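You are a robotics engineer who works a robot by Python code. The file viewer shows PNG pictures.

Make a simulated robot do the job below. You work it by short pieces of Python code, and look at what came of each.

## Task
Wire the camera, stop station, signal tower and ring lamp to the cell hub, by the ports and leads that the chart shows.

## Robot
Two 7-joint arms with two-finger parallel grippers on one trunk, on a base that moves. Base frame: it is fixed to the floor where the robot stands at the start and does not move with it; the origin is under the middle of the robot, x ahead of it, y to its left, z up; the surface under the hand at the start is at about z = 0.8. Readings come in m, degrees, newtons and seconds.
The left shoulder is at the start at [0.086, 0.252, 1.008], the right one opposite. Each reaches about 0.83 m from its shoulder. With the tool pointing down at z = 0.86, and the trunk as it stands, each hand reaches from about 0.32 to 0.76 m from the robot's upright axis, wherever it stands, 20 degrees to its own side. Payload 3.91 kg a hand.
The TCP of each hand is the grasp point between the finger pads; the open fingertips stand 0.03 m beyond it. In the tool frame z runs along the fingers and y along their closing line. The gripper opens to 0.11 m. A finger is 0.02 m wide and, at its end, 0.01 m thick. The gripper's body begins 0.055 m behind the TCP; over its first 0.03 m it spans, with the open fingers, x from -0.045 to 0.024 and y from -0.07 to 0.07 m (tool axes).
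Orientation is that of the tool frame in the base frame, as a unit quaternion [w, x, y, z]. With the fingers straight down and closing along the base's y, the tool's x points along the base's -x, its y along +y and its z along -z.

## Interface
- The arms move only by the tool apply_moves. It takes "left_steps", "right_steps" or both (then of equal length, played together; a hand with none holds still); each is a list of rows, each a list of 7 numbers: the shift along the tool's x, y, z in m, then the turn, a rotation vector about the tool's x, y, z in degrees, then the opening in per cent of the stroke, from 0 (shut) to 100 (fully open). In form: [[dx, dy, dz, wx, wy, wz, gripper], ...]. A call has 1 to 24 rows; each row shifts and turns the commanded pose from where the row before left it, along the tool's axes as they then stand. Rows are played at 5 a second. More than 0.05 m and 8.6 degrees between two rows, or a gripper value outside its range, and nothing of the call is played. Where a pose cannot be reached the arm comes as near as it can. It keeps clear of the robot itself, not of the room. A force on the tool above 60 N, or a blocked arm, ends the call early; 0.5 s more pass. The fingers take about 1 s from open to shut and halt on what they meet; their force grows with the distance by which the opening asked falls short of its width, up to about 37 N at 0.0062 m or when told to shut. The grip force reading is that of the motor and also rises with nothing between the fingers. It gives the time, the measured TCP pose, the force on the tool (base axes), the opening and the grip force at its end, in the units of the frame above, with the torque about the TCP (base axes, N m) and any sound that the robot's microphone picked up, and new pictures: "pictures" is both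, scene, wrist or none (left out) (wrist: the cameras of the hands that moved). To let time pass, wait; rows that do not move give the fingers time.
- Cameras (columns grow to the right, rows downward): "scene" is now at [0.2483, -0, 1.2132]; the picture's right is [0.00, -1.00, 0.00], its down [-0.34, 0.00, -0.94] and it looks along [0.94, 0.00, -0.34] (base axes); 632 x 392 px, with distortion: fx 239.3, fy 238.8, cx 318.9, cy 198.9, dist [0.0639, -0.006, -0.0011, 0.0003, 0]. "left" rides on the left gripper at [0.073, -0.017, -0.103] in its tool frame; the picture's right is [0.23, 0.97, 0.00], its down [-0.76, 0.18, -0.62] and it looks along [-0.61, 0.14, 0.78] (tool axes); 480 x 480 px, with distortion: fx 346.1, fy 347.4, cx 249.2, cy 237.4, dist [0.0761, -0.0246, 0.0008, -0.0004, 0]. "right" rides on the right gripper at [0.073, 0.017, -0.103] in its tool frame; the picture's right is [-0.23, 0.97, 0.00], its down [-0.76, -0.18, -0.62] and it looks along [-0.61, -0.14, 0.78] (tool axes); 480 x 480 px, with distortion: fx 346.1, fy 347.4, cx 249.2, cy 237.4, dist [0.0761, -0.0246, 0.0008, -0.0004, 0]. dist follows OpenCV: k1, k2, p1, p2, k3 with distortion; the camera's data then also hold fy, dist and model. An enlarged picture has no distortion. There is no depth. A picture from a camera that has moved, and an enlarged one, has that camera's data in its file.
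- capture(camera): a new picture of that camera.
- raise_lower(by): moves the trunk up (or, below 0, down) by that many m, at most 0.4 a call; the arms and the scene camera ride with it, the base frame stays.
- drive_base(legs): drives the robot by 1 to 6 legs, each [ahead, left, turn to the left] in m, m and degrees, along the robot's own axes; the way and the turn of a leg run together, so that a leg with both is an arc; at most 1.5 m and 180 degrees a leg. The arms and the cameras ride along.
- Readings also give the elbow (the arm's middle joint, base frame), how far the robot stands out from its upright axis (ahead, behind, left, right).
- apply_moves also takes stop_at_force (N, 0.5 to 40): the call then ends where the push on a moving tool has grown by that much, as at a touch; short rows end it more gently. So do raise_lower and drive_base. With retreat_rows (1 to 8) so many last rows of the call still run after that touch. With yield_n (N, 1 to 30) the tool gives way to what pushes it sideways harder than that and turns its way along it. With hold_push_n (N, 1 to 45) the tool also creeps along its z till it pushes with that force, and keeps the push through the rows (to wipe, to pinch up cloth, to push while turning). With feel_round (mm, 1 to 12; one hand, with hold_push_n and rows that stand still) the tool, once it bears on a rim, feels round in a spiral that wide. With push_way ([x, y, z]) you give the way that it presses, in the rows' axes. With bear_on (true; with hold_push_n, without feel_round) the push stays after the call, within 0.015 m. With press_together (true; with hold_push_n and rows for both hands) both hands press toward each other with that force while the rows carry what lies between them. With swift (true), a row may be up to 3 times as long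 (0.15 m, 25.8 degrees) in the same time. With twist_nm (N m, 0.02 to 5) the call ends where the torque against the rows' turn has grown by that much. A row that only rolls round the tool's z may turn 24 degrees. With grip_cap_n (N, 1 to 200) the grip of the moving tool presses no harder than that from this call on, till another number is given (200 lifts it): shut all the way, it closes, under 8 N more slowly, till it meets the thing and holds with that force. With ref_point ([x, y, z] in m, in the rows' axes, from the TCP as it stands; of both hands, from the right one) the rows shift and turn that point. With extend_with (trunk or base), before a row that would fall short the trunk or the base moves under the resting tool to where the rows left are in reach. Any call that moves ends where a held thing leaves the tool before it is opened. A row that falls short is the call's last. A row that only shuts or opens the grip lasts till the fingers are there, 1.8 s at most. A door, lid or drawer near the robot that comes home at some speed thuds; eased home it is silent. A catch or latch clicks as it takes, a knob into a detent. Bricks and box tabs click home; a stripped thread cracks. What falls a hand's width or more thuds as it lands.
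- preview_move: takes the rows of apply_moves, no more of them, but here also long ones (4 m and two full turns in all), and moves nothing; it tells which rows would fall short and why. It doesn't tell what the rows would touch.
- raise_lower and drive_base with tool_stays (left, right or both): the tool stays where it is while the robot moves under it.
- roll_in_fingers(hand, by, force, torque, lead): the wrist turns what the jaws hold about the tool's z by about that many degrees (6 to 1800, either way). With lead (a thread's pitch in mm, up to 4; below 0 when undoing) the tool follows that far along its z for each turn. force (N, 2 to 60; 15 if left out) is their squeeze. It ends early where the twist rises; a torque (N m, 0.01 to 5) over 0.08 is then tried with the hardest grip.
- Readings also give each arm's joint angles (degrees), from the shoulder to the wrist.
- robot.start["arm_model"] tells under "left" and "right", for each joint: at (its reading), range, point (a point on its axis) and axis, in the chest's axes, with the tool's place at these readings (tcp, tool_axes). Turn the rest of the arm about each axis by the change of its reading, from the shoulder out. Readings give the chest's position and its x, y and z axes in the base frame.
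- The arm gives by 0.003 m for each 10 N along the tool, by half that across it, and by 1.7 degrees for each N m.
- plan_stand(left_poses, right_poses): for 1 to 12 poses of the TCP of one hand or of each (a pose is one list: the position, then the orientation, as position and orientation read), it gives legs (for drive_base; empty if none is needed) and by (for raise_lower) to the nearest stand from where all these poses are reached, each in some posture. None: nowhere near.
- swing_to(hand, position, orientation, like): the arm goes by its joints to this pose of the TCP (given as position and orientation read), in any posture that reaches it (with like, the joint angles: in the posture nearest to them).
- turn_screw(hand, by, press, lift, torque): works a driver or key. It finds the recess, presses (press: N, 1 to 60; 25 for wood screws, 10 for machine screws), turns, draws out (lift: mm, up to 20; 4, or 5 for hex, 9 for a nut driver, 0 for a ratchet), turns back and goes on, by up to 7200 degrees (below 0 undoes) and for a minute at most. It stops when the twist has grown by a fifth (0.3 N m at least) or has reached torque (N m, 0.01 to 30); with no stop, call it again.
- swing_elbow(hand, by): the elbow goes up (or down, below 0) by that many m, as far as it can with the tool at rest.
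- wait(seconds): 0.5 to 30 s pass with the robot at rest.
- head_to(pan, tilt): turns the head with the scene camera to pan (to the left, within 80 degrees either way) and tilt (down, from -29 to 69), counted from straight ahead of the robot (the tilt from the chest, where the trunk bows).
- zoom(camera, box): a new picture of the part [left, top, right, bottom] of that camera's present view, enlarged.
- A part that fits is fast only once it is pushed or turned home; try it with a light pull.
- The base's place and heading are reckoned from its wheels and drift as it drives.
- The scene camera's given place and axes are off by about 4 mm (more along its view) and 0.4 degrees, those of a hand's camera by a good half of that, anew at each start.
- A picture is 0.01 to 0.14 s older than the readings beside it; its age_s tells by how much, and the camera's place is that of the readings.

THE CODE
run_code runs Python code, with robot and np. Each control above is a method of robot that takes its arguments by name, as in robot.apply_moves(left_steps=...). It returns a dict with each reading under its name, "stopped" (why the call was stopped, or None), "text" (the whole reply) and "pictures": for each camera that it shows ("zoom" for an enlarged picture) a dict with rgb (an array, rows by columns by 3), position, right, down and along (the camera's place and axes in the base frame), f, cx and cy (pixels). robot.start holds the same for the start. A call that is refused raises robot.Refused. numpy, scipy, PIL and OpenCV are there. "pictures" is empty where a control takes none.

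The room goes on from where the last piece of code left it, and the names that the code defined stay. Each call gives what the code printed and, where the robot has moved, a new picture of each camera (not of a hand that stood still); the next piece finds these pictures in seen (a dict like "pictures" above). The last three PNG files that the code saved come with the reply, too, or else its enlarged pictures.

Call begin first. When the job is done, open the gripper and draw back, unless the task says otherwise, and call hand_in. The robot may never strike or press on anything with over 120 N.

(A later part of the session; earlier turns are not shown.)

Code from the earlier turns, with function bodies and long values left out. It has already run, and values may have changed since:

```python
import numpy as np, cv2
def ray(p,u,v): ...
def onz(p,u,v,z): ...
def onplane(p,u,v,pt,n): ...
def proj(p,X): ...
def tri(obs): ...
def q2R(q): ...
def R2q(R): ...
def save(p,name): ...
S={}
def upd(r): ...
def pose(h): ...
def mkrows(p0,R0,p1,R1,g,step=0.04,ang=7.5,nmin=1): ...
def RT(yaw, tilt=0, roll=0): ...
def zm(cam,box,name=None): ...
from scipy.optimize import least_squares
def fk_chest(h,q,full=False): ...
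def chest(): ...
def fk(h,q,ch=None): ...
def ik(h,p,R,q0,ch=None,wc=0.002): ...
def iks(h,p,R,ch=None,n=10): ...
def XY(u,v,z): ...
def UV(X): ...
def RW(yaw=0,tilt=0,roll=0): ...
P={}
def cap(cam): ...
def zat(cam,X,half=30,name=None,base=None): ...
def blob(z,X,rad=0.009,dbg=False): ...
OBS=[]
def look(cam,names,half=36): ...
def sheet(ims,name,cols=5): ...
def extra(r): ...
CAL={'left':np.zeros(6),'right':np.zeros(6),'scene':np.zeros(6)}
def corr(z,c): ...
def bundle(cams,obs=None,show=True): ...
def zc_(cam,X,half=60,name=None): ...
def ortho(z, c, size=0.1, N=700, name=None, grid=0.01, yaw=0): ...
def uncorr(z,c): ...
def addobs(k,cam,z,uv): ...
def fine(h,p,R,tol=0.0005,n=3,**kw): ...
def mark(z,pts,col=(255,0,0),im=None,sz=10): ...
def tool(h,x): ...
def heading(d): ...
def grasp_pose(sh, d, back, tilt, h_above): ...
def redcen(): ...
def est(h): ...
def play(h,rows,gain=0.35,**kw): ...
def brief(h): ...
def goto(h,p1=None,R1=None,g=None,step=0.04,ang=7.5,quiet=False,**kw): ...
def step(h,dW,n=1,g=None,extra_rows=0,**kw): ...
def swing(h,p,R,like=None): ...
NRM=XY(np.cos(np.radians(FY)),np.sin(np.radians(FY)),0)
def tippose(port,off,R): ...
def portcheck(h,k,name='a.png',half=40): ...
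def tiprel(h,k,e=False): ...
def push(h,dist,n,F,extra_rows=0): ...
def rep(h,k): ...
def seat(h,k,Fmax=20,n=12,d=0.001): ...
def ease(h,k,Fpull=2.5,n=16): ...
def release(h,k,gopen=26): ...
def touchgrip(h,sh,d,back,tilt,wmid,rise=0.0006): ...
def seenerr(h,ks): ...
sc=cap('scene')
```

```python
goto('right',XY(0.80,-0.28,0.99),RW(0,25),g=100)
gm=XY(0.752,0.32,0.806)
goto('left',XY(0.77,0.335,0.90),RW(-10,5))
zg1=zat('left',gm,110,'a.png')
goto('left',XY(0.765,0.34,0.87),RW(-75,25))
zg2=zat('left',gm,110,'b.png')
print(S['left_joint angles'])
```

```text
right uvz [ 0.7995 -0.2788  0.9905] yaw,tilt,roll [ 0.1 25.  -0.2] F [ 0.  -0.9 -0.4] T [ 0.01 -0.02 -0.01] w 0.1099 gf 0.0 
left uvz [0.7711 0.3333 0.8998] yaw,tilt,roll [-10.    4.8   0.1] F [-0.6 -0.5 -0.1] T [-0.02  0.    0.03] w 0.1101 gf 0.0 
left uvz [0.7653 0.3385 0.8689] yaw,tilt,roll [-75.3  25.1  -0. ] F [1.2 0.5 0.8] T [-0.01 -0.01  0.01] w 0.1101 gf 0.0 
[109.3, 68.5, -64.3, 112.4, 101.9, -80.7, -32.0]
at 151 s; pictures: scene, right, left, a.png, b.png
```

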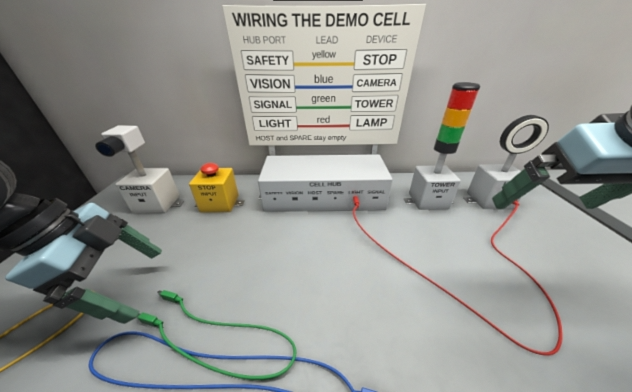

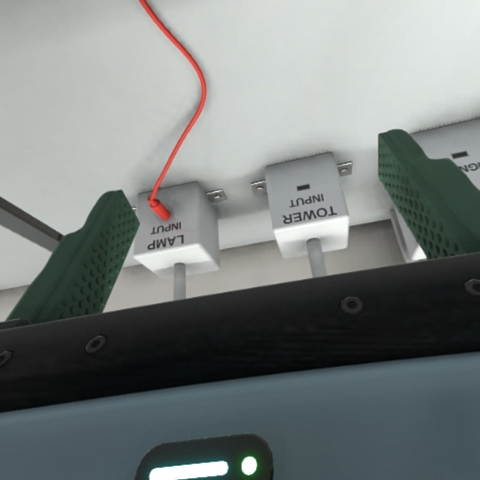

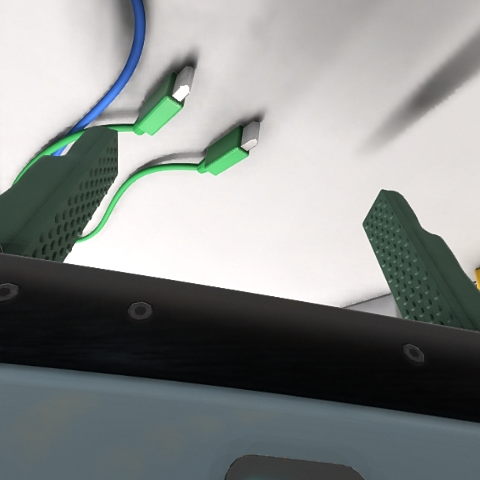

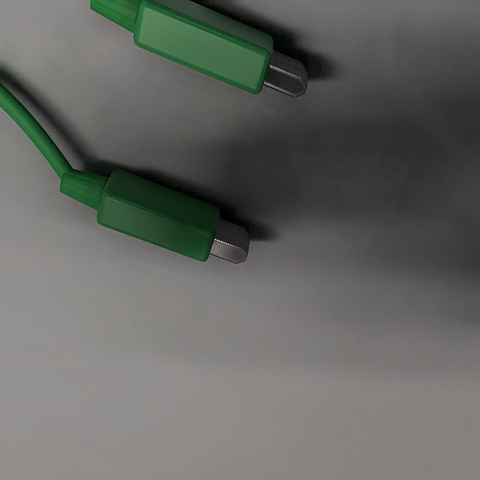

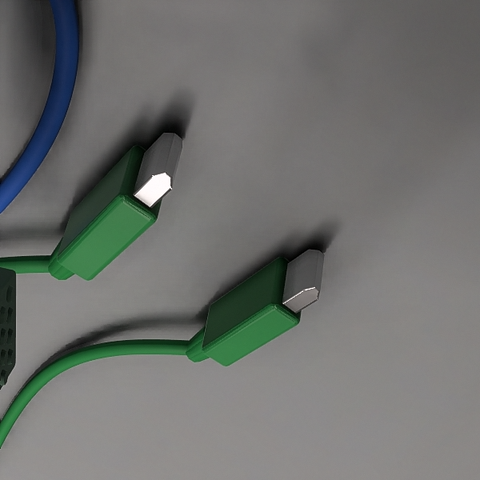

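```python
P['safety']=XY(1.002,0.158,0.8403);P['vision']=XY(1.0025,0.1075,0.8403);P['host']=XY(1.003,0.057,0.8403)
P['stop']=XY(1.000,0.313,0.8403);P['camera']=XY(0.998,0.473,0.8403)
ims=[]
for (u,v,z),o,names in [((0.86,0.36,0.92),(-25,25,0),['stop','safety']),
                        ((0.90,0.20,0.89),(-40,25,0),['safety','vision','host']),
                        ((0.92,0.13,0.88),(-10,25,0),['safety','vision']),
                        ((0.91,0.15,0.93),(5,8,0),['safety','vision']),
                        ((0.90,0.27,0.89),(20,30,0),['stop']),
                        ((0.92,0.32,0.88),(-12,25,0),['stop']),
                        ((0.85,0.39,0.91),(-10,30,0),['stop','camera']),
                        ((0.90,0.43,0.89),(25,25,0),['camera']),
                        ((0.91,0.49,0.88),(-25,25,0),['camera'])]:
    goto('left',XY(u,v,z),RW(*o));ims+=look('left',names);print(UV(S['left_elbow']))
sheet(ims,'a.png')
```

```text
left uvz [0.8611 0.3603 0.9228] yaw,tilt,roll [-24.8  25.2   0.1] F [-0.  -0.8  0.2] T [-0.    0.01 -0.01] w 0.1101 gf 0.1 
[0.556  0.5688 0.9938]
left uvz [0.9016 0.2014 0.8893] yaw,tilt,roll [-40.1  25.   -0. ] F [1.2 0.3 0.1] T [0.   0.   0.03] w 0.1101 gf 0.0 
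[0.6411 0.4754 0.9834]
left uvz [0.9196 0.1298 0.8806] yaw,tilt,roll [-9.9 24.9 -0.2] F [0.3 1.3 0.3] T [ 0.01 -0.02  0.03] w 0.1101 gf 0.0 
[0.6774 0.3988 0.9904]
left uvz [0.9088 0.1506 0.9302] yaw,tilt,roll [ 5.1  7.9 -0.1] F [-0.  -0.5 -0.9] T [0.01 0.   0.  ] w 0.1101 gf 0.0 
[0.6847 0.3658 1.0228]
left uvz [0.8997 0.2691 0.8879] yaw,tilt,roll [19.8 30.3 -0.4] F [0.1 0.  0. ] T [-0.02 -0.01 -0.05] w 0.1101 gf 0.1 
[0.6348 0.488  0.9896]
left uvz [0.9212 0.3205 0.8805] yaw,tilt,roll [-12.2  24.8  -0. ] F [-0.4 -0.7 -0.4] T [0.   0.02 0.  ] w 0.1101 gf 0.1 
[0.6056 0.5221 0.9854]
left uvz [0.8506 0.3867 0.9099] yaw,tilt,roll [-10.   30.1   0.1] F [ 0.3  0.  -0.6] T [0.01 0.03 0.  ] w 0.1101 gf 0.1 
[0.5238 0.5905 0.9952]
left uvz [0.9005 0.4295 0.8905] yaw,tilt,roll [25. 25.  0.] F [ 0.4  0.7 -1.4] T [0.02 0.02 0.01] w 0.1101 gf 0.0 
[0.5719 0.5574 0.9935]
left uvz [0.9112 0.4911 0.8806] yaw,tilt,roll [-25.   25.    0.2] F [0.4 0.3 0.6] T [ 0.02 -0.05  0.  ] w 0.1101 gf 0.1 
[0.5426 0.5789 0.9897]
at 164 s; pictures: scene, left, a.png
```

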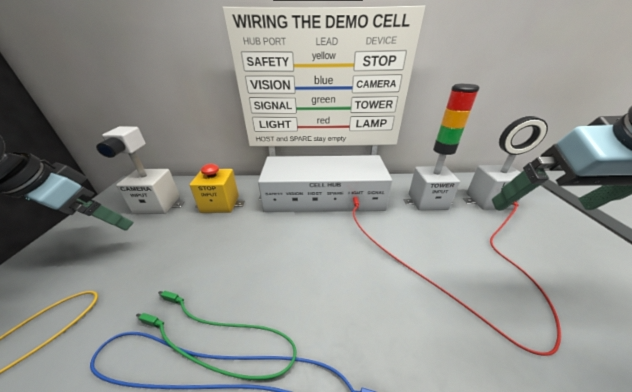

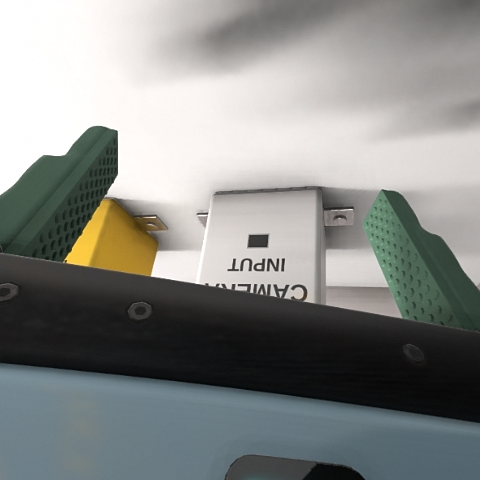

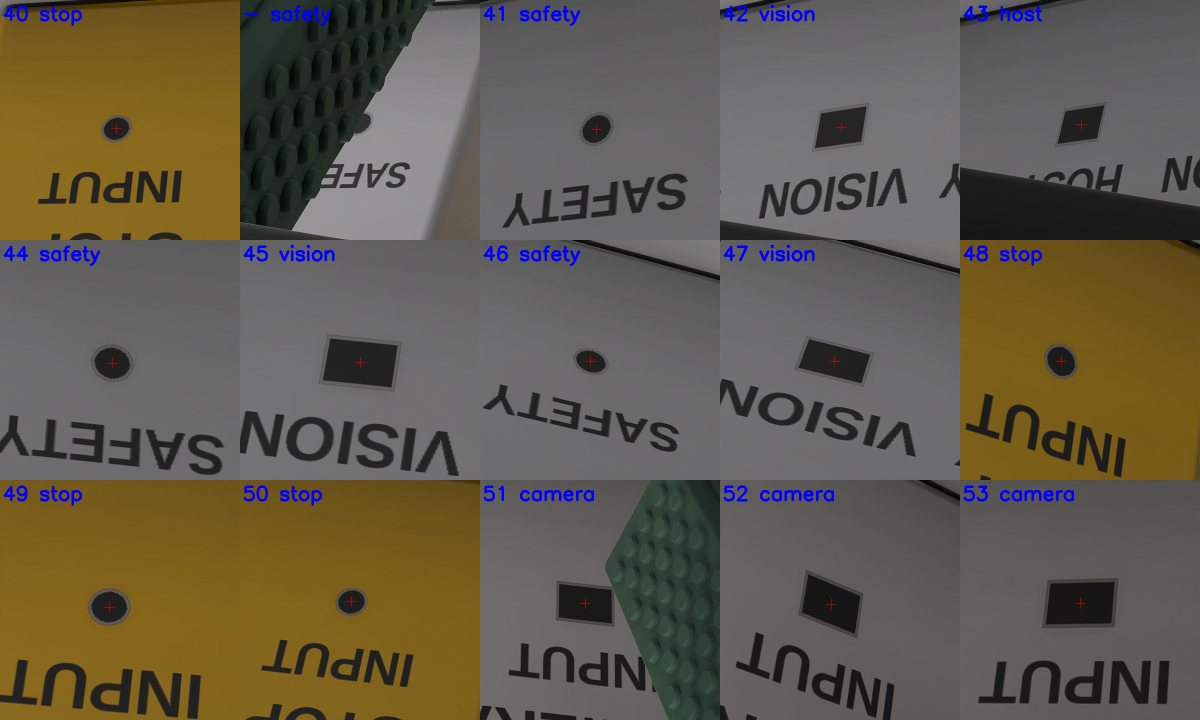

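```python
goto('left',XY(0.83,0.36,0.92),RW(0,15))
bundle(['left'])
FZ={}
ims=[]
for h in('left','right'):
    w=S[h+'_width']/2
    for sgn in(-1,1):
        zr=zat(h,tool(h,[0,sgn*w,0.03]),40);z=corr(zr,CAL[h]);FZ[h,sgn]=(zr,pose(h),w)
        pts=tool(h,[[x,sgn*w,0.03] for x in(-.01,.01)])
        print(h,sgn,proj(z,pts).round(0))
        ims.append(mark(z,pts))
sheet(ims,'a.png',2)
```

```text
left uvz [0.8285 0.36   0.9219] yaw,tilt,roll [ 0.1 15.   0.2] F [ 0.  -0.6 -1.2] T [-0.03  0.01  0.04] w 0.1101 gf 0.0 
left [-2.6469  1.7559 -1.4357] [ 0.0414  0.419  -0.0712] sd [1.177  2.0264 1.4228]
camera [1.0015 0.4713 0.8419]
safety [1.0032 0.1559 0.8426]
stop [1.004  0.3099 0.8416]
vision [1.0038 0.106  0.8424]
[[-0.55 -0.09 -0.08 -0.22 -0.38  0.16  0.28  0.12  0.07  0.42  0.76 -0.46 -0.18]
 [-0.21 -0.53 -0.55  0.45  0.43  0.1   0.17 -0.59  0.11  0.73  0.07 -0.68  0.52]]
left -1 [[265. 348.]
 [271.  78.]]
left 1 [[199. 326.]
 [318. 109.]]
right -1 [[301. 364.]
 [191. 154.]]
right 1 [[219. 397.]
 [215. 138.]]
at 166 s; pictures: scene, left, a.png
```

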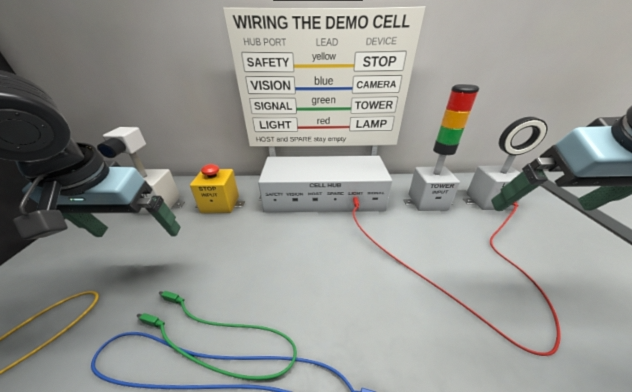

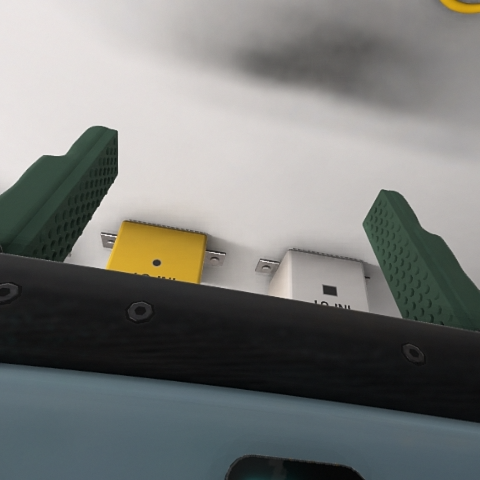

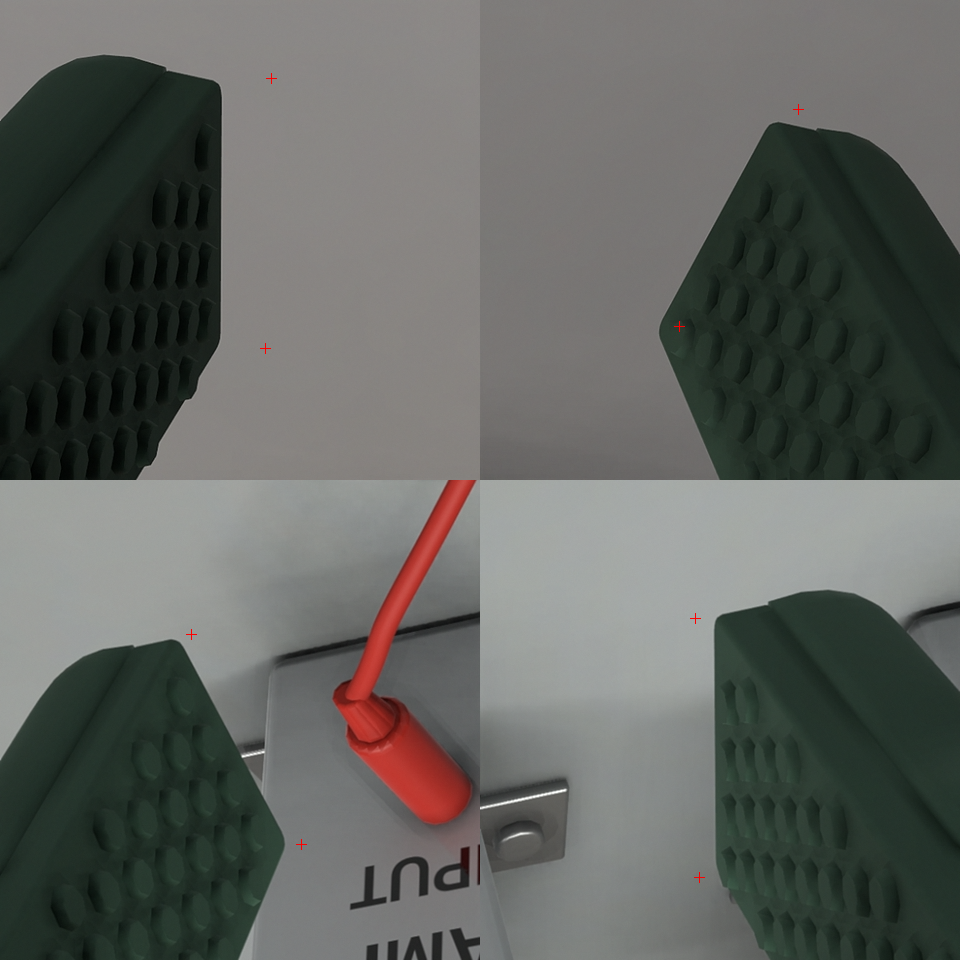

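```python
FC=[('left',-1,1,(222,80)),('left',-1,-1,(220,346)),('left',1,1,(293,119)),('left',1,-1,(177,331)),
    ('right',-1,1,(179,157)),('right',-1,-1,(286,365)),('right',1,1,(234,136)),('right',1,-1,(237,399))]
def bundle2(apply=True):
    cams=['left','right']
    obs=[o for o in OBS if not o.get('bad') and o['cam'] in cams]
    ks=sorted({o['k'] for o in obs if sum(1 for p in obs if p['k']==o['k'])>1});obs=[o for o in obs if o['k'] in ks]
    x0=np.r_[np.zeros(15),np.concatenate([P[k] for k in ks])]
    def f(x):
        out=[]
        for o in obs:
            i=cams.index(o['cam']);z=corr(o['z'],x[6*i:6*i+6]);j=15+3*ks.index(o['k']);X=x[j:j+3]
            out+=list((proj(z,X)[0]-o['uv'])/z['f']*np.linalg.norm(X-z['position'])/0.0006)
        for h,sg,sx,uv in FC:
            i=cams.index(h);zr,(p,R),w=FZ[h,sg];z=corr(zr,x[6*i:6*i+6])
            X=p+R@np.array([sx*(0.01+x[12]),sg*(w+0.0007+x[13]),0.03+x[14]])
            out+=list((proj(z,X)[0]-uv)/z['f']*0.16/0.0002)
        for i in range(2): out+=list(x[6*i:6*i+3]/0.002)+list(x[6*i+3:6*i+6]/np.radians(0.25))
        out+=[x[12]/0.0005,x[13]/0.0004,x[14]/0.0005]
        return np.array(out)
    s=least_squares(f,x0,x_scale=0.001);sd=np.sqrt(np.diag(np.linalg.inv(s.jac.T@s.jac)))
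    for i,c in enumerate(cams):
        v=s.x[6*i:6*i+6];print(c,v[:3]*1000,np.degrees(v[3:]),'sd',sd[6*i:6*i+3]*1000)
        if apply: CAL[c]=v
    print('finger',s.x[12:15]*1000)
    for j,k in enumerate(ks):
        print(k,UV(s.x[15+3*j:][:3]),'was',UV(P[k]))
        if apply: P[k]=s.x[15+3*j:][:3]
    print('rms',np.sqrt(np.mean(s.fun[:2*len(obs)]**2))*0.6,(s.fun[2*len(obs):][:16]*0.2).round(2))
Pold={k:v.copy() for k,v in P.items()};CALold={k:v.copy() for k,v in CAL.items()}
bundle2()
```

```text
left [ 0.3792  1.4658 -1.7908] [ 0.0206  0.2304 -0.2182] sd [0.5606 0.5744 0.6296]
right [ 0.4416 -1.1154 -2.8149] [ 0.2261 -0.0571 -0.0709] sd [0.3332 0.3893 0.6074]
finger [-0.0712  0.1561  0.0446]
camera [1.0015 0.4735 0.8413] was [1.0015 0.4713 0.8419]
lamp [ 1.0109 -0.4083  0.8391] was [ 1.0107 -0.4085  0.8394]
light [ 1.0047 -0.0429  0.8401] was [ 1.0048 -0.0429  0.8404]
r1rear [ 0.7435 -0.1286  0.8037] was [ 0.7436 -0.1286  0.8038]
r1tip [ 0.7315 -0.0966  0.8031] was [ 0.7316 -0.0965  0.8032]
r2rear [ 0.7063 -0.1429  0.8044] was [ 0.7062 -0.143   0.8044]
r2tip [ 0.6943 -0.1111  0.8035] was [ 0.6942 -0.1109  0.8036]
safety [1.0031 0.1581 0.8422] was [1.0032 0.1559 0.8426]
signal [ 1.0058 -0.0935  0.8401] was [ 1.0057 -0.0935  0.8405]
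spare [1.0037 0.007  0.84  ] was [1.0038 0.0071 0.8403]
stop [1.0037 0.312  0.8413] was [1.004  0.3099 0.8416]
tower [ 1.0061 -0.2479  0.8411] was [ 1.0059 -0.248   0.8414]
vision [1.0039 0.1081 0.842 ] was [1.0038 0.106  0.8424]
rms 0.4402091527928667 [-0.01  0.01  0.02  0.04  0.07 -0.09  0.01  0.04 -0.14  0.04  0.14  0.12 -0.03  0.12 -0.09 -0.24]
at 166 s; pictures: none, as the robot has not moved
```

```python
c1=corr(zg1,CAL['left']);c2=corr(zg2,CAL['left'])
GQ={}
for nm,pts in dict(g1=[((107,197),(208,347)),((213,235),(284,302)),((206,262),(301,319)),((98,222),(224,367))],g2=[((143,4),(60,258)),((270,53),(121,193)),((259,94),(157,216)),((135,42),(87,281))]).items():
    Q=[]
    for a,b in pts:
        X,e=tri([(c1,*a),(c2,*b)]);Q.append(X);print(nm,UV(X),e)
    Q=np.array(Q);GQ[nm]=Q;print('len',np.linalg.norm(Q[1]+Q[2]-Q[0]-Q[3])/2,'wid',np.linalg.norm(Q[0]+Q[1]-Q[2]-Q[3])/2,'head',heading(Q[1]+Q[2]-Q[0]-Q[3]))
save(np.hstack([ortho(c1,XY(0.752,0.32,0.816),0.1,600),ortho(c2,XY(0.752,0.32,0.816),0.1,600)]),'a.png')
q=S['left_joint angles']
for p,R in [(XY(0.765,0.31,0.84),RW(73,0)),(XY(0.765,0.31,0.84),RW(73,15)),(XY(0.765,0.31,0.84),RW(-107,0)),(XY(0.84,0.15,0.84),RW(60,0,-40)),(XY(0.84,0.15,0.84),RW(-120,0,40))]:
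    o=ik('left',p,R,np.array(q));print(o[0].round(0),round(o[1],4),round(o[2]),UV(-R[:,2]))
```

```text
g1 [0.7581 0.2901 0.8151] [0.0001, 0.0001]
g1 [0.7666 0.3148 0.8145] [0.0006, 0.0006]
g1 [0.7723 0.3133 0.816 ] [0.0001, 0.0001]
g1 [0.7635 0.2878 0.8174] [0.0001, 0.0001]
len 0.026604800272874214 wid 0.006190981931008505 head 70.90415630302522
g2 [0.7191 0.301  0.8153] [0.0001, 0.0001]
g2 [0.726  0.3268 0.8163] [0.0002, 0.0002]
g2 [0.7339 0.3249 0.816 ] [0.0002, 0.0002]
g2 [0.7257 0.2992 0.817 ] [0.0002, 0.0002]
len 0.026825607534186943 wid 0.007504992019070798 head 73.63785776638255
[128.  55. -90. 112.  92. -92. 130.] 0.0 23 [ 0. -0.  1.]
[134.  49. -98. 115.  84. -97. 138.] 0.0 18 [-0.0757 -0.2475  0.9659]
[127.  55. -89. 112.  92. -92. -50.] 0.0 23 [ 0. -0.  1.]
[ 95.  36. -58. 116.  48. -80. 128.] 0.0 28 [-0.5567  0.3214  0.766 ]
[110.  41. -76. 116.  53. -69. -43.] 0.0 28 [-0.5567  0.3214  0.766 ]
at 166 s; pictures: a.png
```

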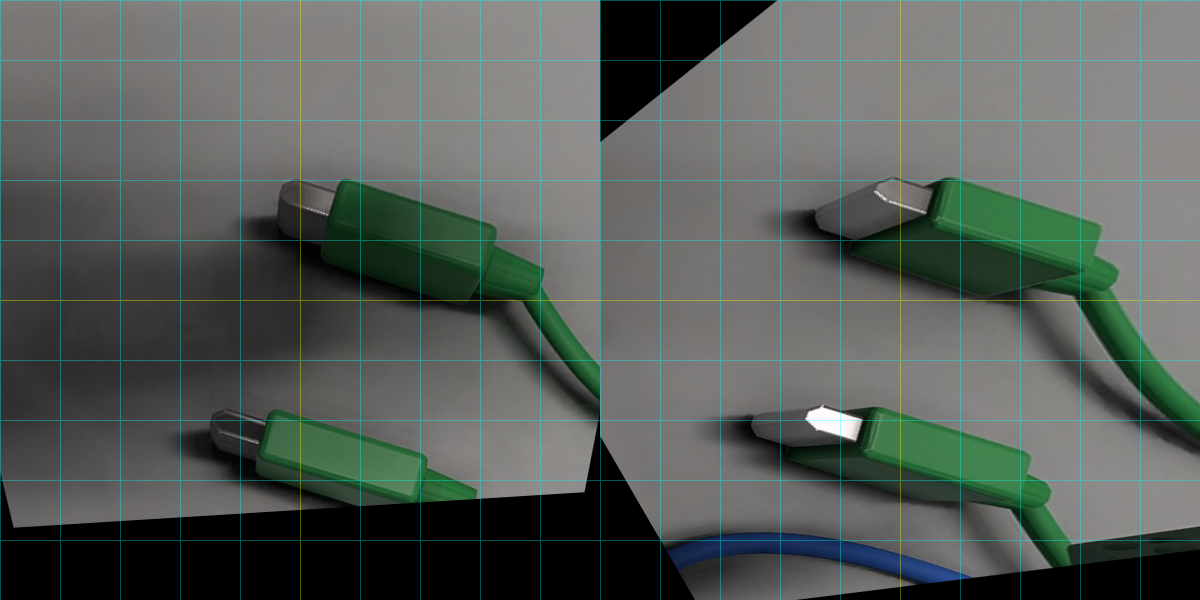

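```python
gc=GQ['g1'].mean(0);hd=72.
Rg=RW(hd-180,0)
def attip(c,z,R): # TCP so that fingertip centre is at (c.xy, z)
    return np.array([c[0],c[1],z])-R@np.array([0,0,0.03])
goto('left',XY(0.79,0.33,0.89),RW(-55,8),g=24)
goto('left',attip(gc,0.835,Rg),Rg)
z=zc_('left',gc,60);save(mark(z,list(GQ['g1'])+[tool('left',[0,0,0.049])]),'a.png')
```

```text
left uvz [0.7885 0.3294 0.8889] yaw,tilt,roll [-55.2   7.9   0.3] F [-0.6  1.1  0.1] T [ 0.01  0.   -0.02] w 0.0267 gf 0.0 
left uvz [0.7659 0.3026 0.8644] yaw,tilt,roll [-108.1   -0.     0.3] F [-0.5  0.1  1. ] T [-0.03  0.03  0.02] w 0.0267 gf 0.2
at 170 s; pictures: scene, left, a.png
```

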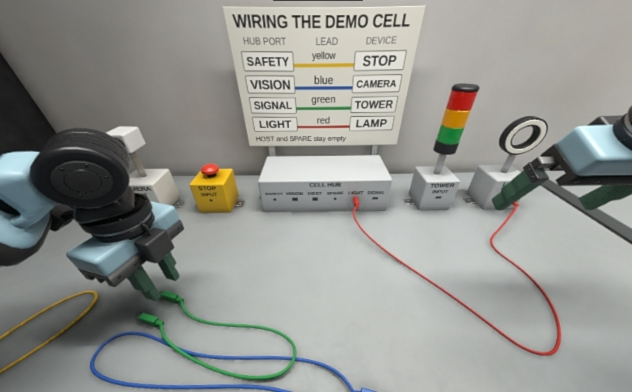

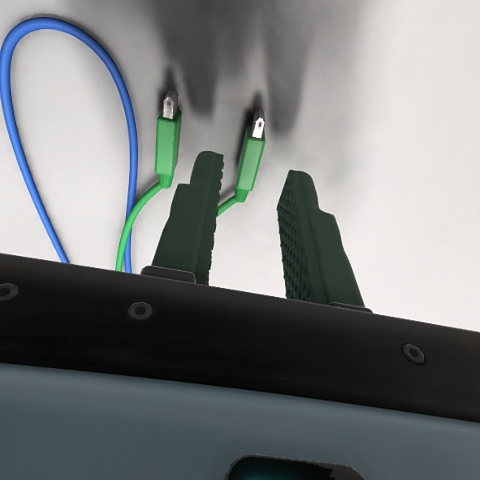

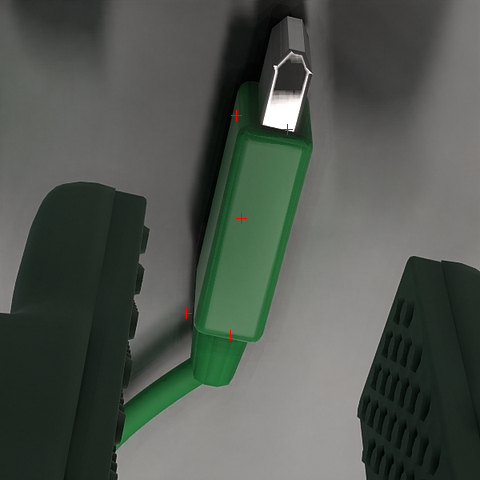

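```python
c3=z;Q=[]
for a,b,c in [((107,197),(208,347),(197,333)),((213,235),(284,302),(240,129)),((206,262),(301,319),(310,139)),((98,222),(224,367),(262,342))]:
    X,e=tri([(c1,*a),(c2,*b),(c3,*c)]);print(UV(X),e,UV(onz(c3,*c,0.815)));Q.append(onz(c3,*c,0.815))
Q=np.array(Q);gc=Q.mean(0);print(heading(Q[1]+Q[2]-Q[0]-Q[3]))
goto('left',attip(gc,0.807,Rg),Rg,step=0.012)
r=step('left',[0,0,-0.011],n=13,stop_at_force=2.5)
print(UV(tool('left',[0,0,0.03])))
z=zm('left',[200,120,320,240],'a.png')
```

```text
[0.7586 0.2887 0.8147] [0.0012, 0.0006, 0.0017] [0.7592 0.287  0.815 ]
[0.7668 0.3141 0.8143] [0.001, 0.0006, 0.001] [0.7669 0.3133 0.815 ]
[0.7736 0.3121 0.8146] [0.0012, 0.0007, 0.0014] [0.7748 0.3115 0.815 ]
[0.7653 0.286  0.8153] [0.0016, 0.0013, 0.0021] [0.7673 0.285  0.815 ]
73.78636779414525
left uvz [0.7669 0.2988 0.8377] yaw,tilt,roll [-108.    -0.1    0.2] F [1.3 0.3 0.2] T [-0.05  0.01 -0.04] w 0.0267 gf 0.1 
  !! stopped in row 11 (left hand): the force on the tool changed by as much as was asked; the commanded pose now lies on the row's line, as far along as the tool got
left uvz [0.7659 0.2989 0.8311] yaw,tilt,roll [-108.    -0.     0.3] F [0.2 0.2 0.2] T [0.01 0.01 0.04] w 0.0268 gf 0.2 stopped in row 11 (left hand): the force on the tool changed by as much as was asked; the commanded pose now lies on the row's line, as far along as the tool got
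[0.766  0.2988 0.8011]
at 173 s; pictures: scene, left, a.png
```

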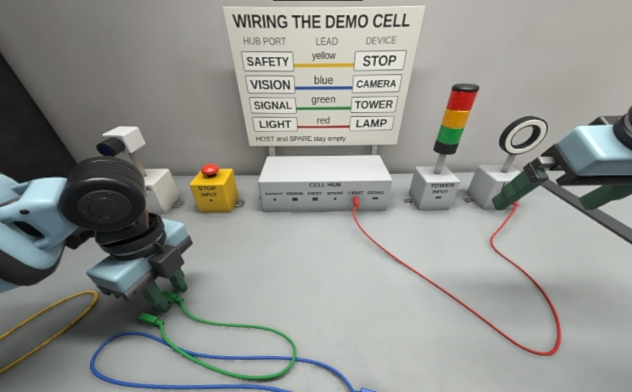

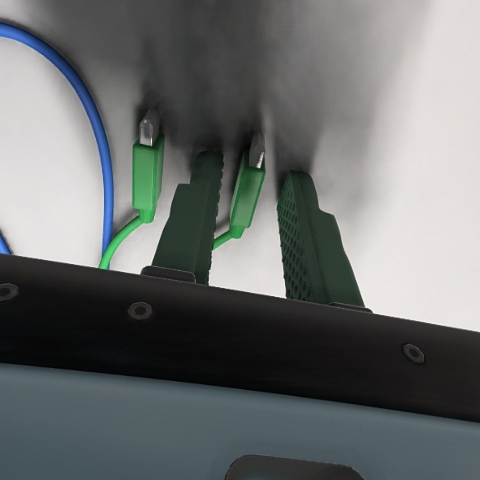

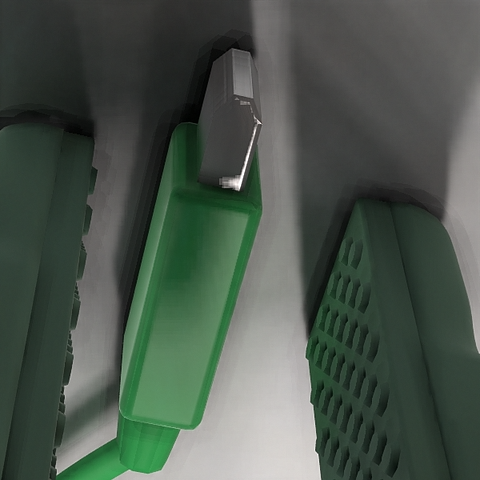

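```python
step('left',[0,0,0.009],n=2,extra_rows=1)
step('left',[0,0,0],g=11,extra_rows=1)
step('left',[0,0,0],g=0,extra_rows=3)
z=zm('left',[200,120,320,240],'a.png')
step('left',[0,0,0.02],n=2)
goto('left',attip(XY(0.83,0.20,0),0.835,RW(55-180,0)),RW(55-180,0),step=0.02)
goto('left',attip(XY(0.835,0.115,0),0.83,RW(50-180,0)),RW(50-180,0),step=0.02)
z=zm('left',[200,120,320,240],'b.png')
```

```text
left uvz [0.7664 0.2995 0.8397] yaw,tilt,roll [-108.    -0.     0.3] F [-0.6 -1.1  0.3] T [0.02 0.01 0.02] w 0.0267 gf 0.0 
left uvz [0.7667 0.2994 0.8398] yaw,tilt,roll [-107.9    0.2   -0.2] F [0.1 0.8 0.9] T [ 0.    0.   -0.02] w 0.0119 gf 0.1 
left uvz [0.7667 0.2994 0.8397] yaw,tilt,roll [-107.9    0.2   -0.2] F [ 0.8  0.5 -0.2] T [ 0.   -0.01 -0.02] w 0.0076 gf 36.8 
left uvz [0.7671 0.2979 0.8595] yaw,tilt,roll [-107.9    0.2   -0.2] F [ 0.5 -0.5 -0.4] T [ 0.    0.   -0.05] w 0.0076 gf 36.6 
left uvz [0.8302 0.1996 0.8645] yaw,tilt,roll [-124.8   -0.1   -0.1] F [ 0.1 -0.9  0.1] T [-0.01  0.01  0.  ] w 0.0076 gf 37.4 
left uvz [0.8348 0.1175 0.8594] yaw,tilt,roll [-129.7    0.1   -0.1] F [0.1 0.3 0.8] T [ 0.01 -0.02 -0.01] w 0.0076 gf 37.5
at 180 s; pictures: scene, left, a.png, b.png
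```

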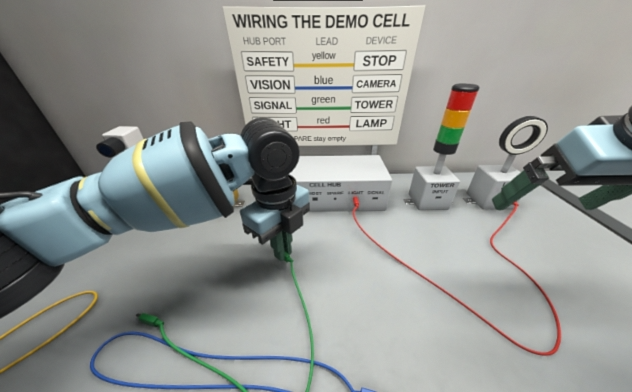

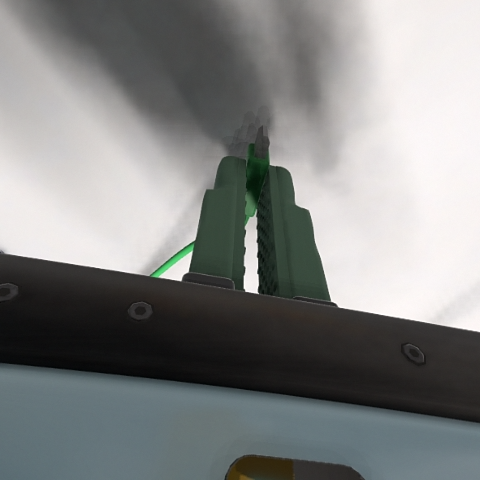

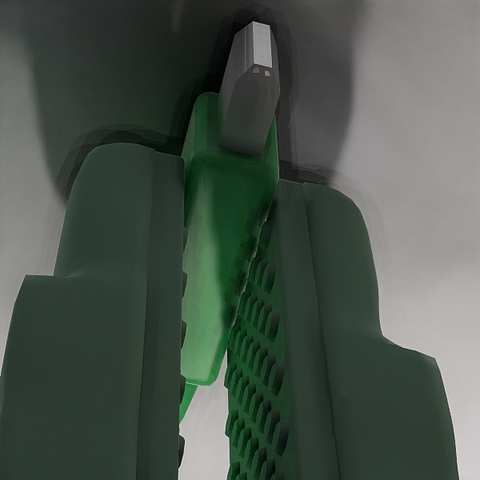

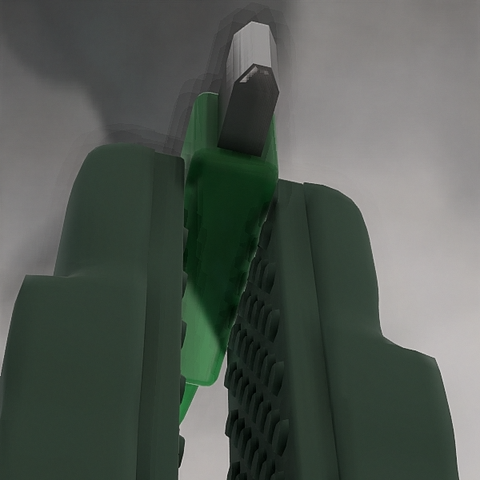

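```python
Rr=RW(50-180,0,38)
pb=XY(0.838,0.11,0.815)
goto('left',pb-Rr@np.array([0,0,0.04]),Rr,ang=5)
r=step('left',[0,0,-0.007],n=3)
r=step('left',[0,0,-0.008],n=12,stop_at_force=2.0)
z=zm('left',[200,120,320,240],'a.png')
z=zat('scene',XY(0.838,0.11,0.81),25,'b.png')
```

```text
left uvz [0.8206 0.1244 0.847 ] yaw,tilt,roll [-129.7    0.4   38.3] F [ 0.5 -1.  -0.7] T [ 0.02 -0.02 -0.01] w 0.0076 gf 36.9 
left uvz [0.8204 0.1263 0.8391] yaw,tilt,roll [-129.9    0.2   38.2] F [-0.2 -0.1 -0.4] T [-0.02  0.02 -0.01] w 0.0076 gf 37.5 
  !! stopped in row 12 (left hand): the force on the tool changed by as much as was asked; the commanded pose now lies on the row's line, as far along as the tool got
left uvz [0.8199 0.1258 0.8329] yaw,tilt,roll [-129.9    0.2   38.2] F [-1.  -0.4  0.4] T [-0.04  0.   -0.01] w 0.0076 gf 37.0 stopped in row 12 (left hand): the force on the tool changed by as much as was asked; the commanded pose now lies on the row's line, as far along as the tool got
at 186 s; pictures: scene, left, a.png, b.png
```

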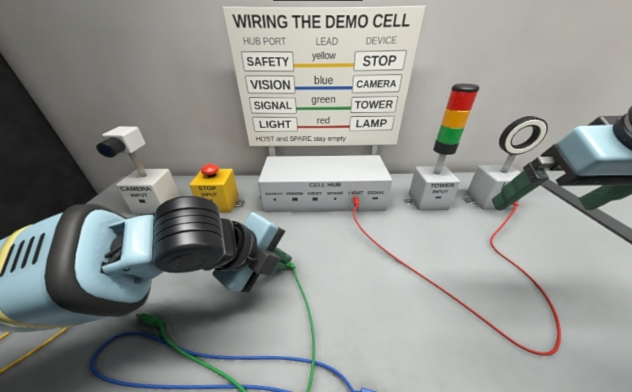

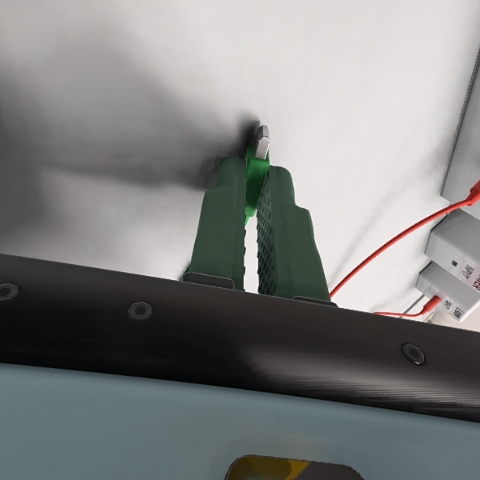

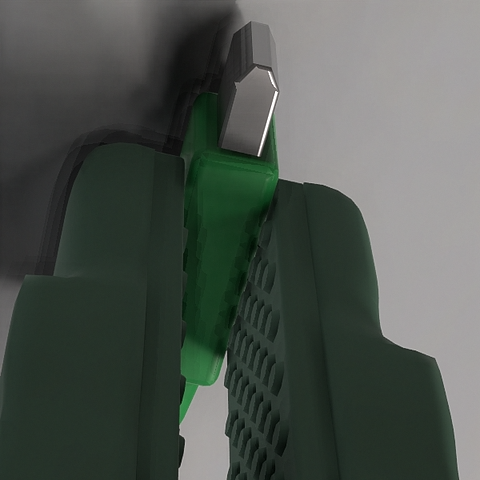

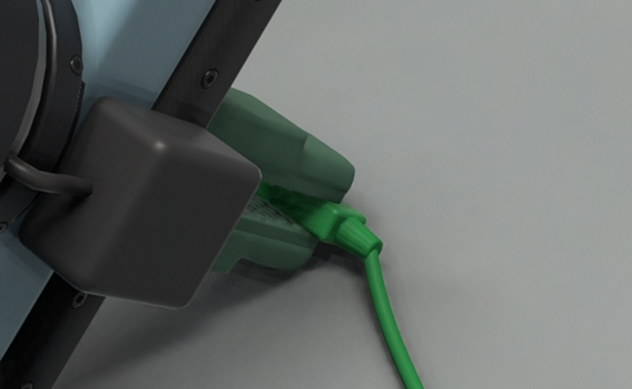

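```python
step('left',[0,0,0.0015],extra_rows=1)
step('left',[0,0,0],g=11,extra_rows=2)
z=zat('scene',XY(0.838,0.11,0.81),25,'a.png')
r=play('left',[[0,0,-0.002,0,0,0,11]]*6+[[0,0,-0.01,0,0,0,11]]*3);brief('left')
z=zat('scene',XY(0.838,0.11,0.81),25,'b.png')
```

```text
left uvz [0.8194 0.1256 0.8343] yaw,tilt,roll [-129.9    0.2   38.2] F [-0.2 -1.   0.3] T [ 0.   -0.01 -0.01] w 0.0076 gf 37.4 
left uvz [0.8193 0.1256 0.8345] yaw,tilt,roll [-129.9    0.2   38.2] F [-0.5  0.  -0.4] T [ 0.01 -0.02 -0.03] w 0.012 gf 0.4 
left uvz [0.7997 0.1408 0.8689] yaw,tilt,roll [-129.9    0.2   38.2] F [-0.1 -0.5  0.2] T [ 0.03  0.01 -0.01] w 0.012 gf 0.0
at 190 s; pictures: scene, left, a.png, b.png
```

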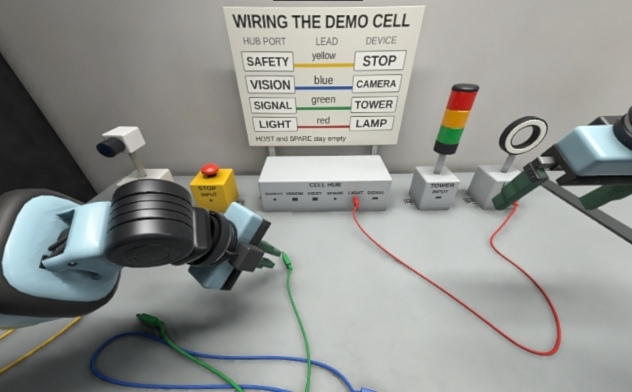

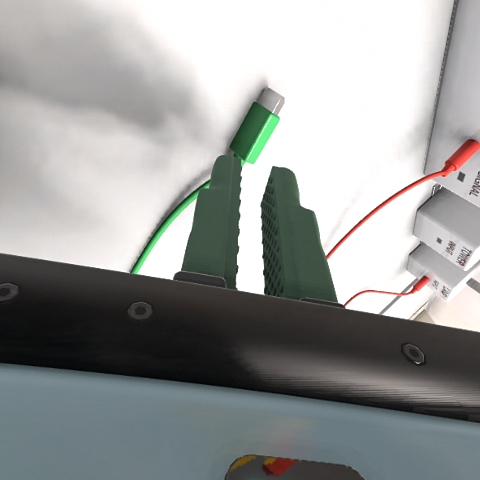

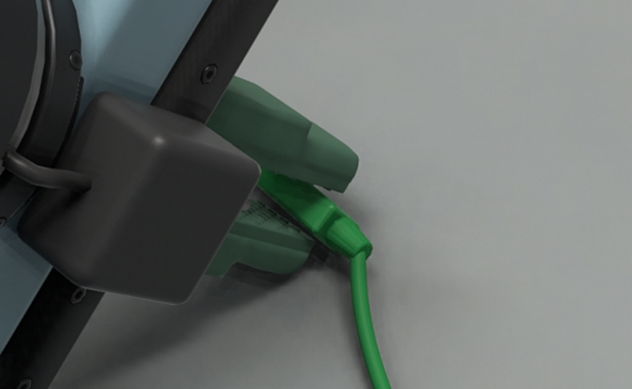

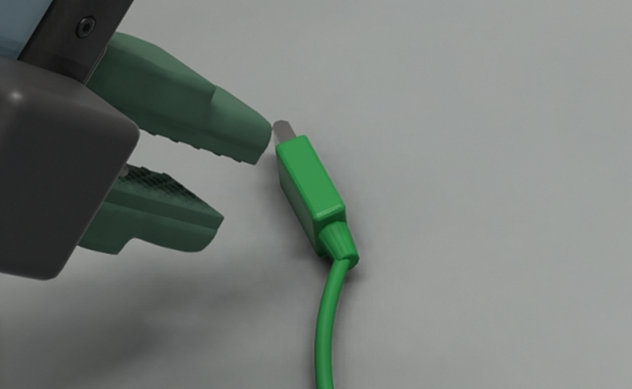

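```python
Rv=RW(35-180,0)
goto('left',attip(XY(0.83,0.11,0),0.84,Rv),Rv,g=60)
z=zc_('left',XY(0.835,0.11,0.81),70,'a.png');zg=z
ortho(z,XY(0.835,0.11,0.815),0.1,600,'b.png');
print(S['left_joint angles'])
```

```text
left uvz [0.8303 0.1096 0.8714] yaw,tilt,roll [-144.9   -0.3   -0.2] F [0.1 0.  0.4] T [0.02 0.04 0.  ] w 0.0657 gf 0.1 
[122.9, 17.9, -77.4, 84.6, 86.4, -101.8, -78.5]
at 191 s; pictures: scene, left, a.png, b.png
```

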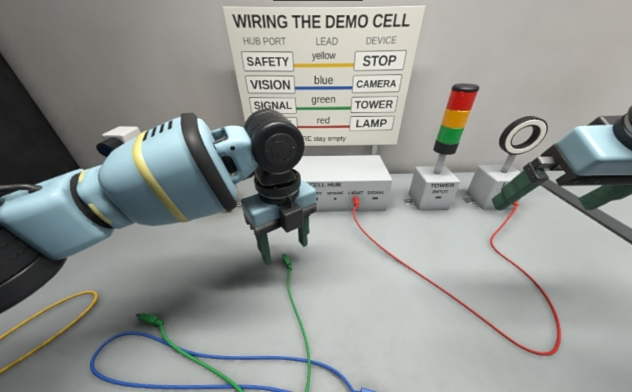

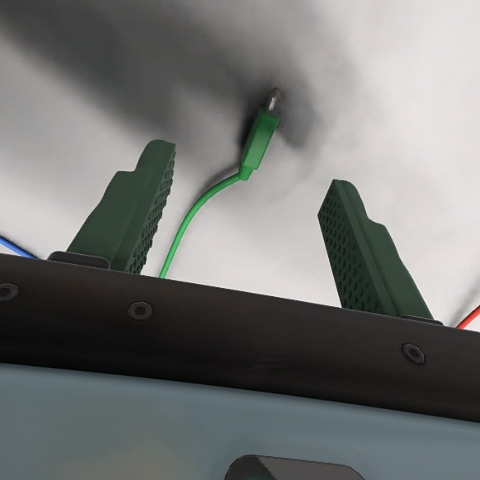

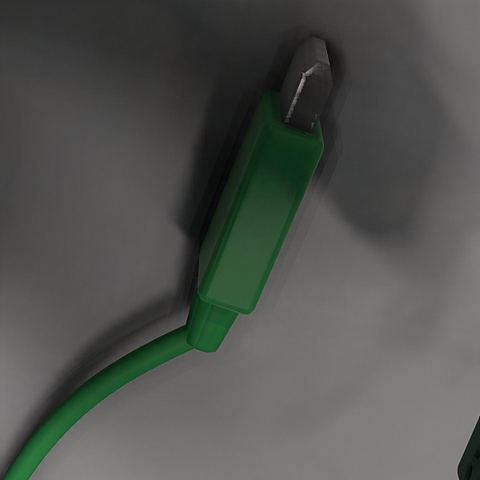

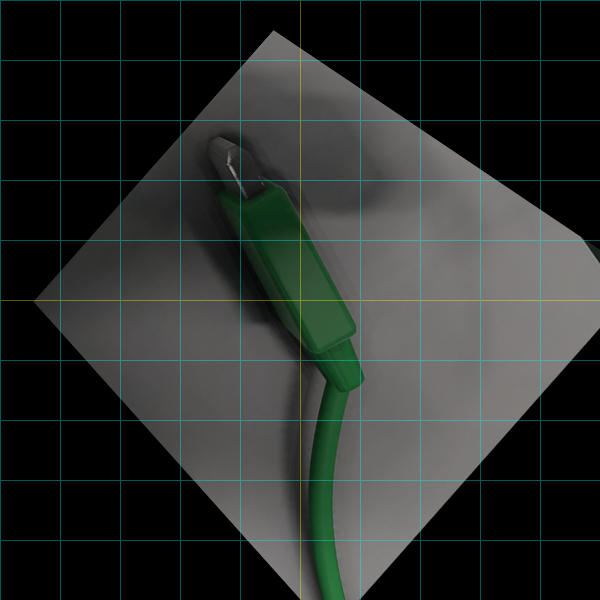

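```python
Q=np.array([onz(zg,*c,0.815) for c in[(198,296),(274,124),(324,141),(252,314)]]);gc=Q.mean(0);dv=Q[1]+Q[2]-Q[0]-Q[3];dv/=np.linalg.norm(dv);hd=heading(dv);print(UV(gc),hd)
lf=np.cross([0,0,1],dv)
Rv=RW(hd-180,0);w=S['left_width']/2
c0=gc+lf*(0.004+0.004-w)
goto('left',attip(c0,0.83,Rv),Rv)
goto('left',attip(c0,0.8135,Rv),Rv,step=0.01)
ims=[]
def sview(X,half=22): return cv2.resize(zat('scene',X,half)['rgb'],(474,292))
for dr,dz in((0.004,0),(0.003,0.001),(0.004,0),(0.004,-0.001),(0.004,-0.002)):
    step('left',UV(-lf*dr+[0,0,dz]),n=3,stop_at_force=4);ims.append(sview(gc))
    if S['stopped']:break
sheet(ims,'a.png',3)
```

```text
[0.8402 0.1102 0.815 ] 27.21771650590713
left uvz [0.8523 0.0872 0.8599] yaw,tilt,roll [-152.7    0.1   -0.4] F [ 0.6 -0.5 -1. ] T [0.02 0.04 0.  ] w 0.0657 gf 0.0 
left uvz [0.8535 0.0887 0.8433] yaw,tilt,roll [-152.6   -0.    -0.3] F [-0.2  0.2  0.1] T [ 0.    0.   -0.01] w 0.0657 gf 0.0 
left uvz [0.8531 0.0855 0.8425] yaw,tilt,roll [-152.6   -0.    -0.3] F [0.4 0.4 0.2] T [ 0.03 -0.01  0.05] w 0.0657 gf 0.0 
left uvz [0.8546 0.0821 0.8443] yaw,tilt,roll [-152.6   -0.    -0.3] F [ 0.  -0.4  0.2] T [0.   0.02 0.  ] w 0.0657 gf 0.1 
left uvz [0.8561 0.0805 0.844 ] yaw,tilt,roll [-152.6   -0.    -0.3] F [ 0.2  0.1 -0.4] T [-0.02 -0.02 -0.02] w 0.0657 gf 0.0 
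left uvz [0.8594 0.0752 0.8444] yaw,tilt,roll [-152.6   -0.    -0.3] F [0.7 0.1 0. ] T [-0.04  0.02  0.  ] w 0.0657 gf 0.1 
left uvz [0.8605 0.0723 0.8401] yaw,tilt,roll [-152.6   -0.    -0.3] F [0.3 0.  0.3] T [-0.02 -0.02  0.03] w 0.0657 gf 0.0
at 198 s; pictures: scene, left, a.png
```

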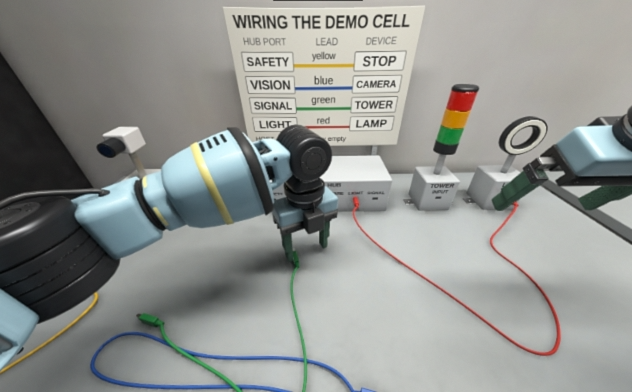

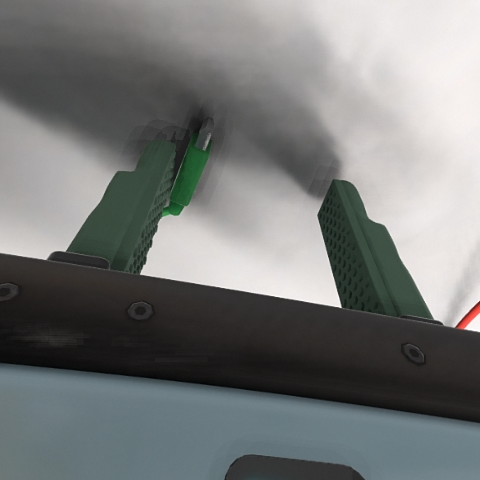

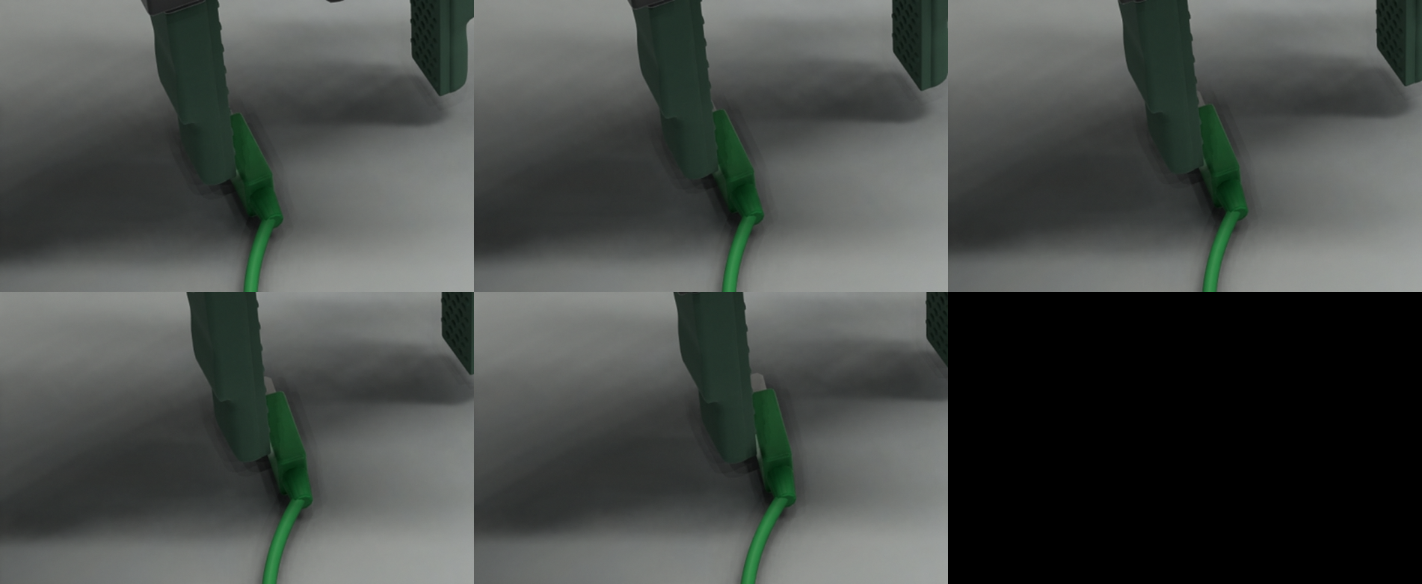

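```python
step('left',[0,0,0.04],n=2)
goto('left',attip(XY(0.845,0.105,0),0.85,RW(-65,0)),RW(-65,0))
zA=zc_('left',XY(0.845,0.10,0.81),60)
goto('left',attip(XY(0.85,0.10,0),0.84,RW(20,0)),RW(20,0),g=40)
zB=zc_('left',XY(0.845,0.10,0.81),60)
save(np.hstack([zA['rgb'],zB['rgb']]),'a.png')
ql=np.array(S['left_joint angles']);qr=np.array(S['right_joint angles']);print(ql,qr)
for c,h,th in [((0.80,0.05,0.91),0,45),((0.80,0.05,0.91),20,55),((0.78,0.03,0.91),20,70),((0.78,0.03,0.92),45,70),((0.75,0.03,0.92),0,60)]:
    X=XY(*c);Rl=RW(h,0,-th);Rr=RW(h,28,90-th)
    a=ik('left',X-Rl@np.array([0,0,0.03]),Rl,ql);b=ik('right',X-Rr@np.array([0,0,0.02]),Rr,qr)
    print(c,h,th,a[0].round(0),round(a[1],4),round(a[2]),b[0].round(0),round(b[1],4),round(b[2]))
```

```text
left uvz [0.8598 0.0733 0.8799] yaw,tilt,roll [-152.5    0.1   -0.2] F [1.1 0.6 0.4] T [-0.02  0.    0.03] w 0.0657 gf 0.1 
left uvz [0.8443 0.1053 0.8817] yaw,tilt,roll [-65.1   0.2   0.1] F [ 0.3  0.  -0.1] T [ 0.01 -0.03  0.  ] w 0.0657 gf 0.0 
left uvz [0.8488 0.1012 0.8713] yaw,tilt,roll [19.8  0.2 -0.2] F [-0.5  0.1  0.6] T [ 0.01 -0.03  0.03] w 0.0435 gf 0.1 
[ 121.6   14.5  -74.7   78.5   83.4 -103.    83. ] [143.4  63.8 -83.8 112.8  87.1 -91.2  48.5]
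(0.8, 0.05, 0.91) 0 45 [112.  31. -62. 100. 100. -71.  65.] 0.0 44 [109.  33. -65. 121.  60. -65.  96.] 0.0 23
(0.8, 0.05, 0.91) 20 55 [103.  37. -57. 116.  79. -59.  93.] 0.0 28 [114.  32. -66. 111.  80. -67.  65.] 0.0 33
(0.78, 0.03, 0.91) 20 70 [ 86.  34. -47. 123.  69. -50.  90.] 0.0 21 [123.  32. -73. 116.  78. -76.  70.] 0.0 28
(0.78, 0.03, 0.92) 45 70 [ 88.  29. -54. 134.  28. -69. 131.] 0.0 10 [121.  32. -69. 108.  94. -75.  35.] 0.0 36
(0.75, 0.03, 0.92) 0 60 [ 98.  34. -52. 114.  97. -61.  69.] 0.0 30 [123.  33. -73. 128.  67. -78. 102.] 0.0 16
at 204 s; pictures: scene, left, a.png
```

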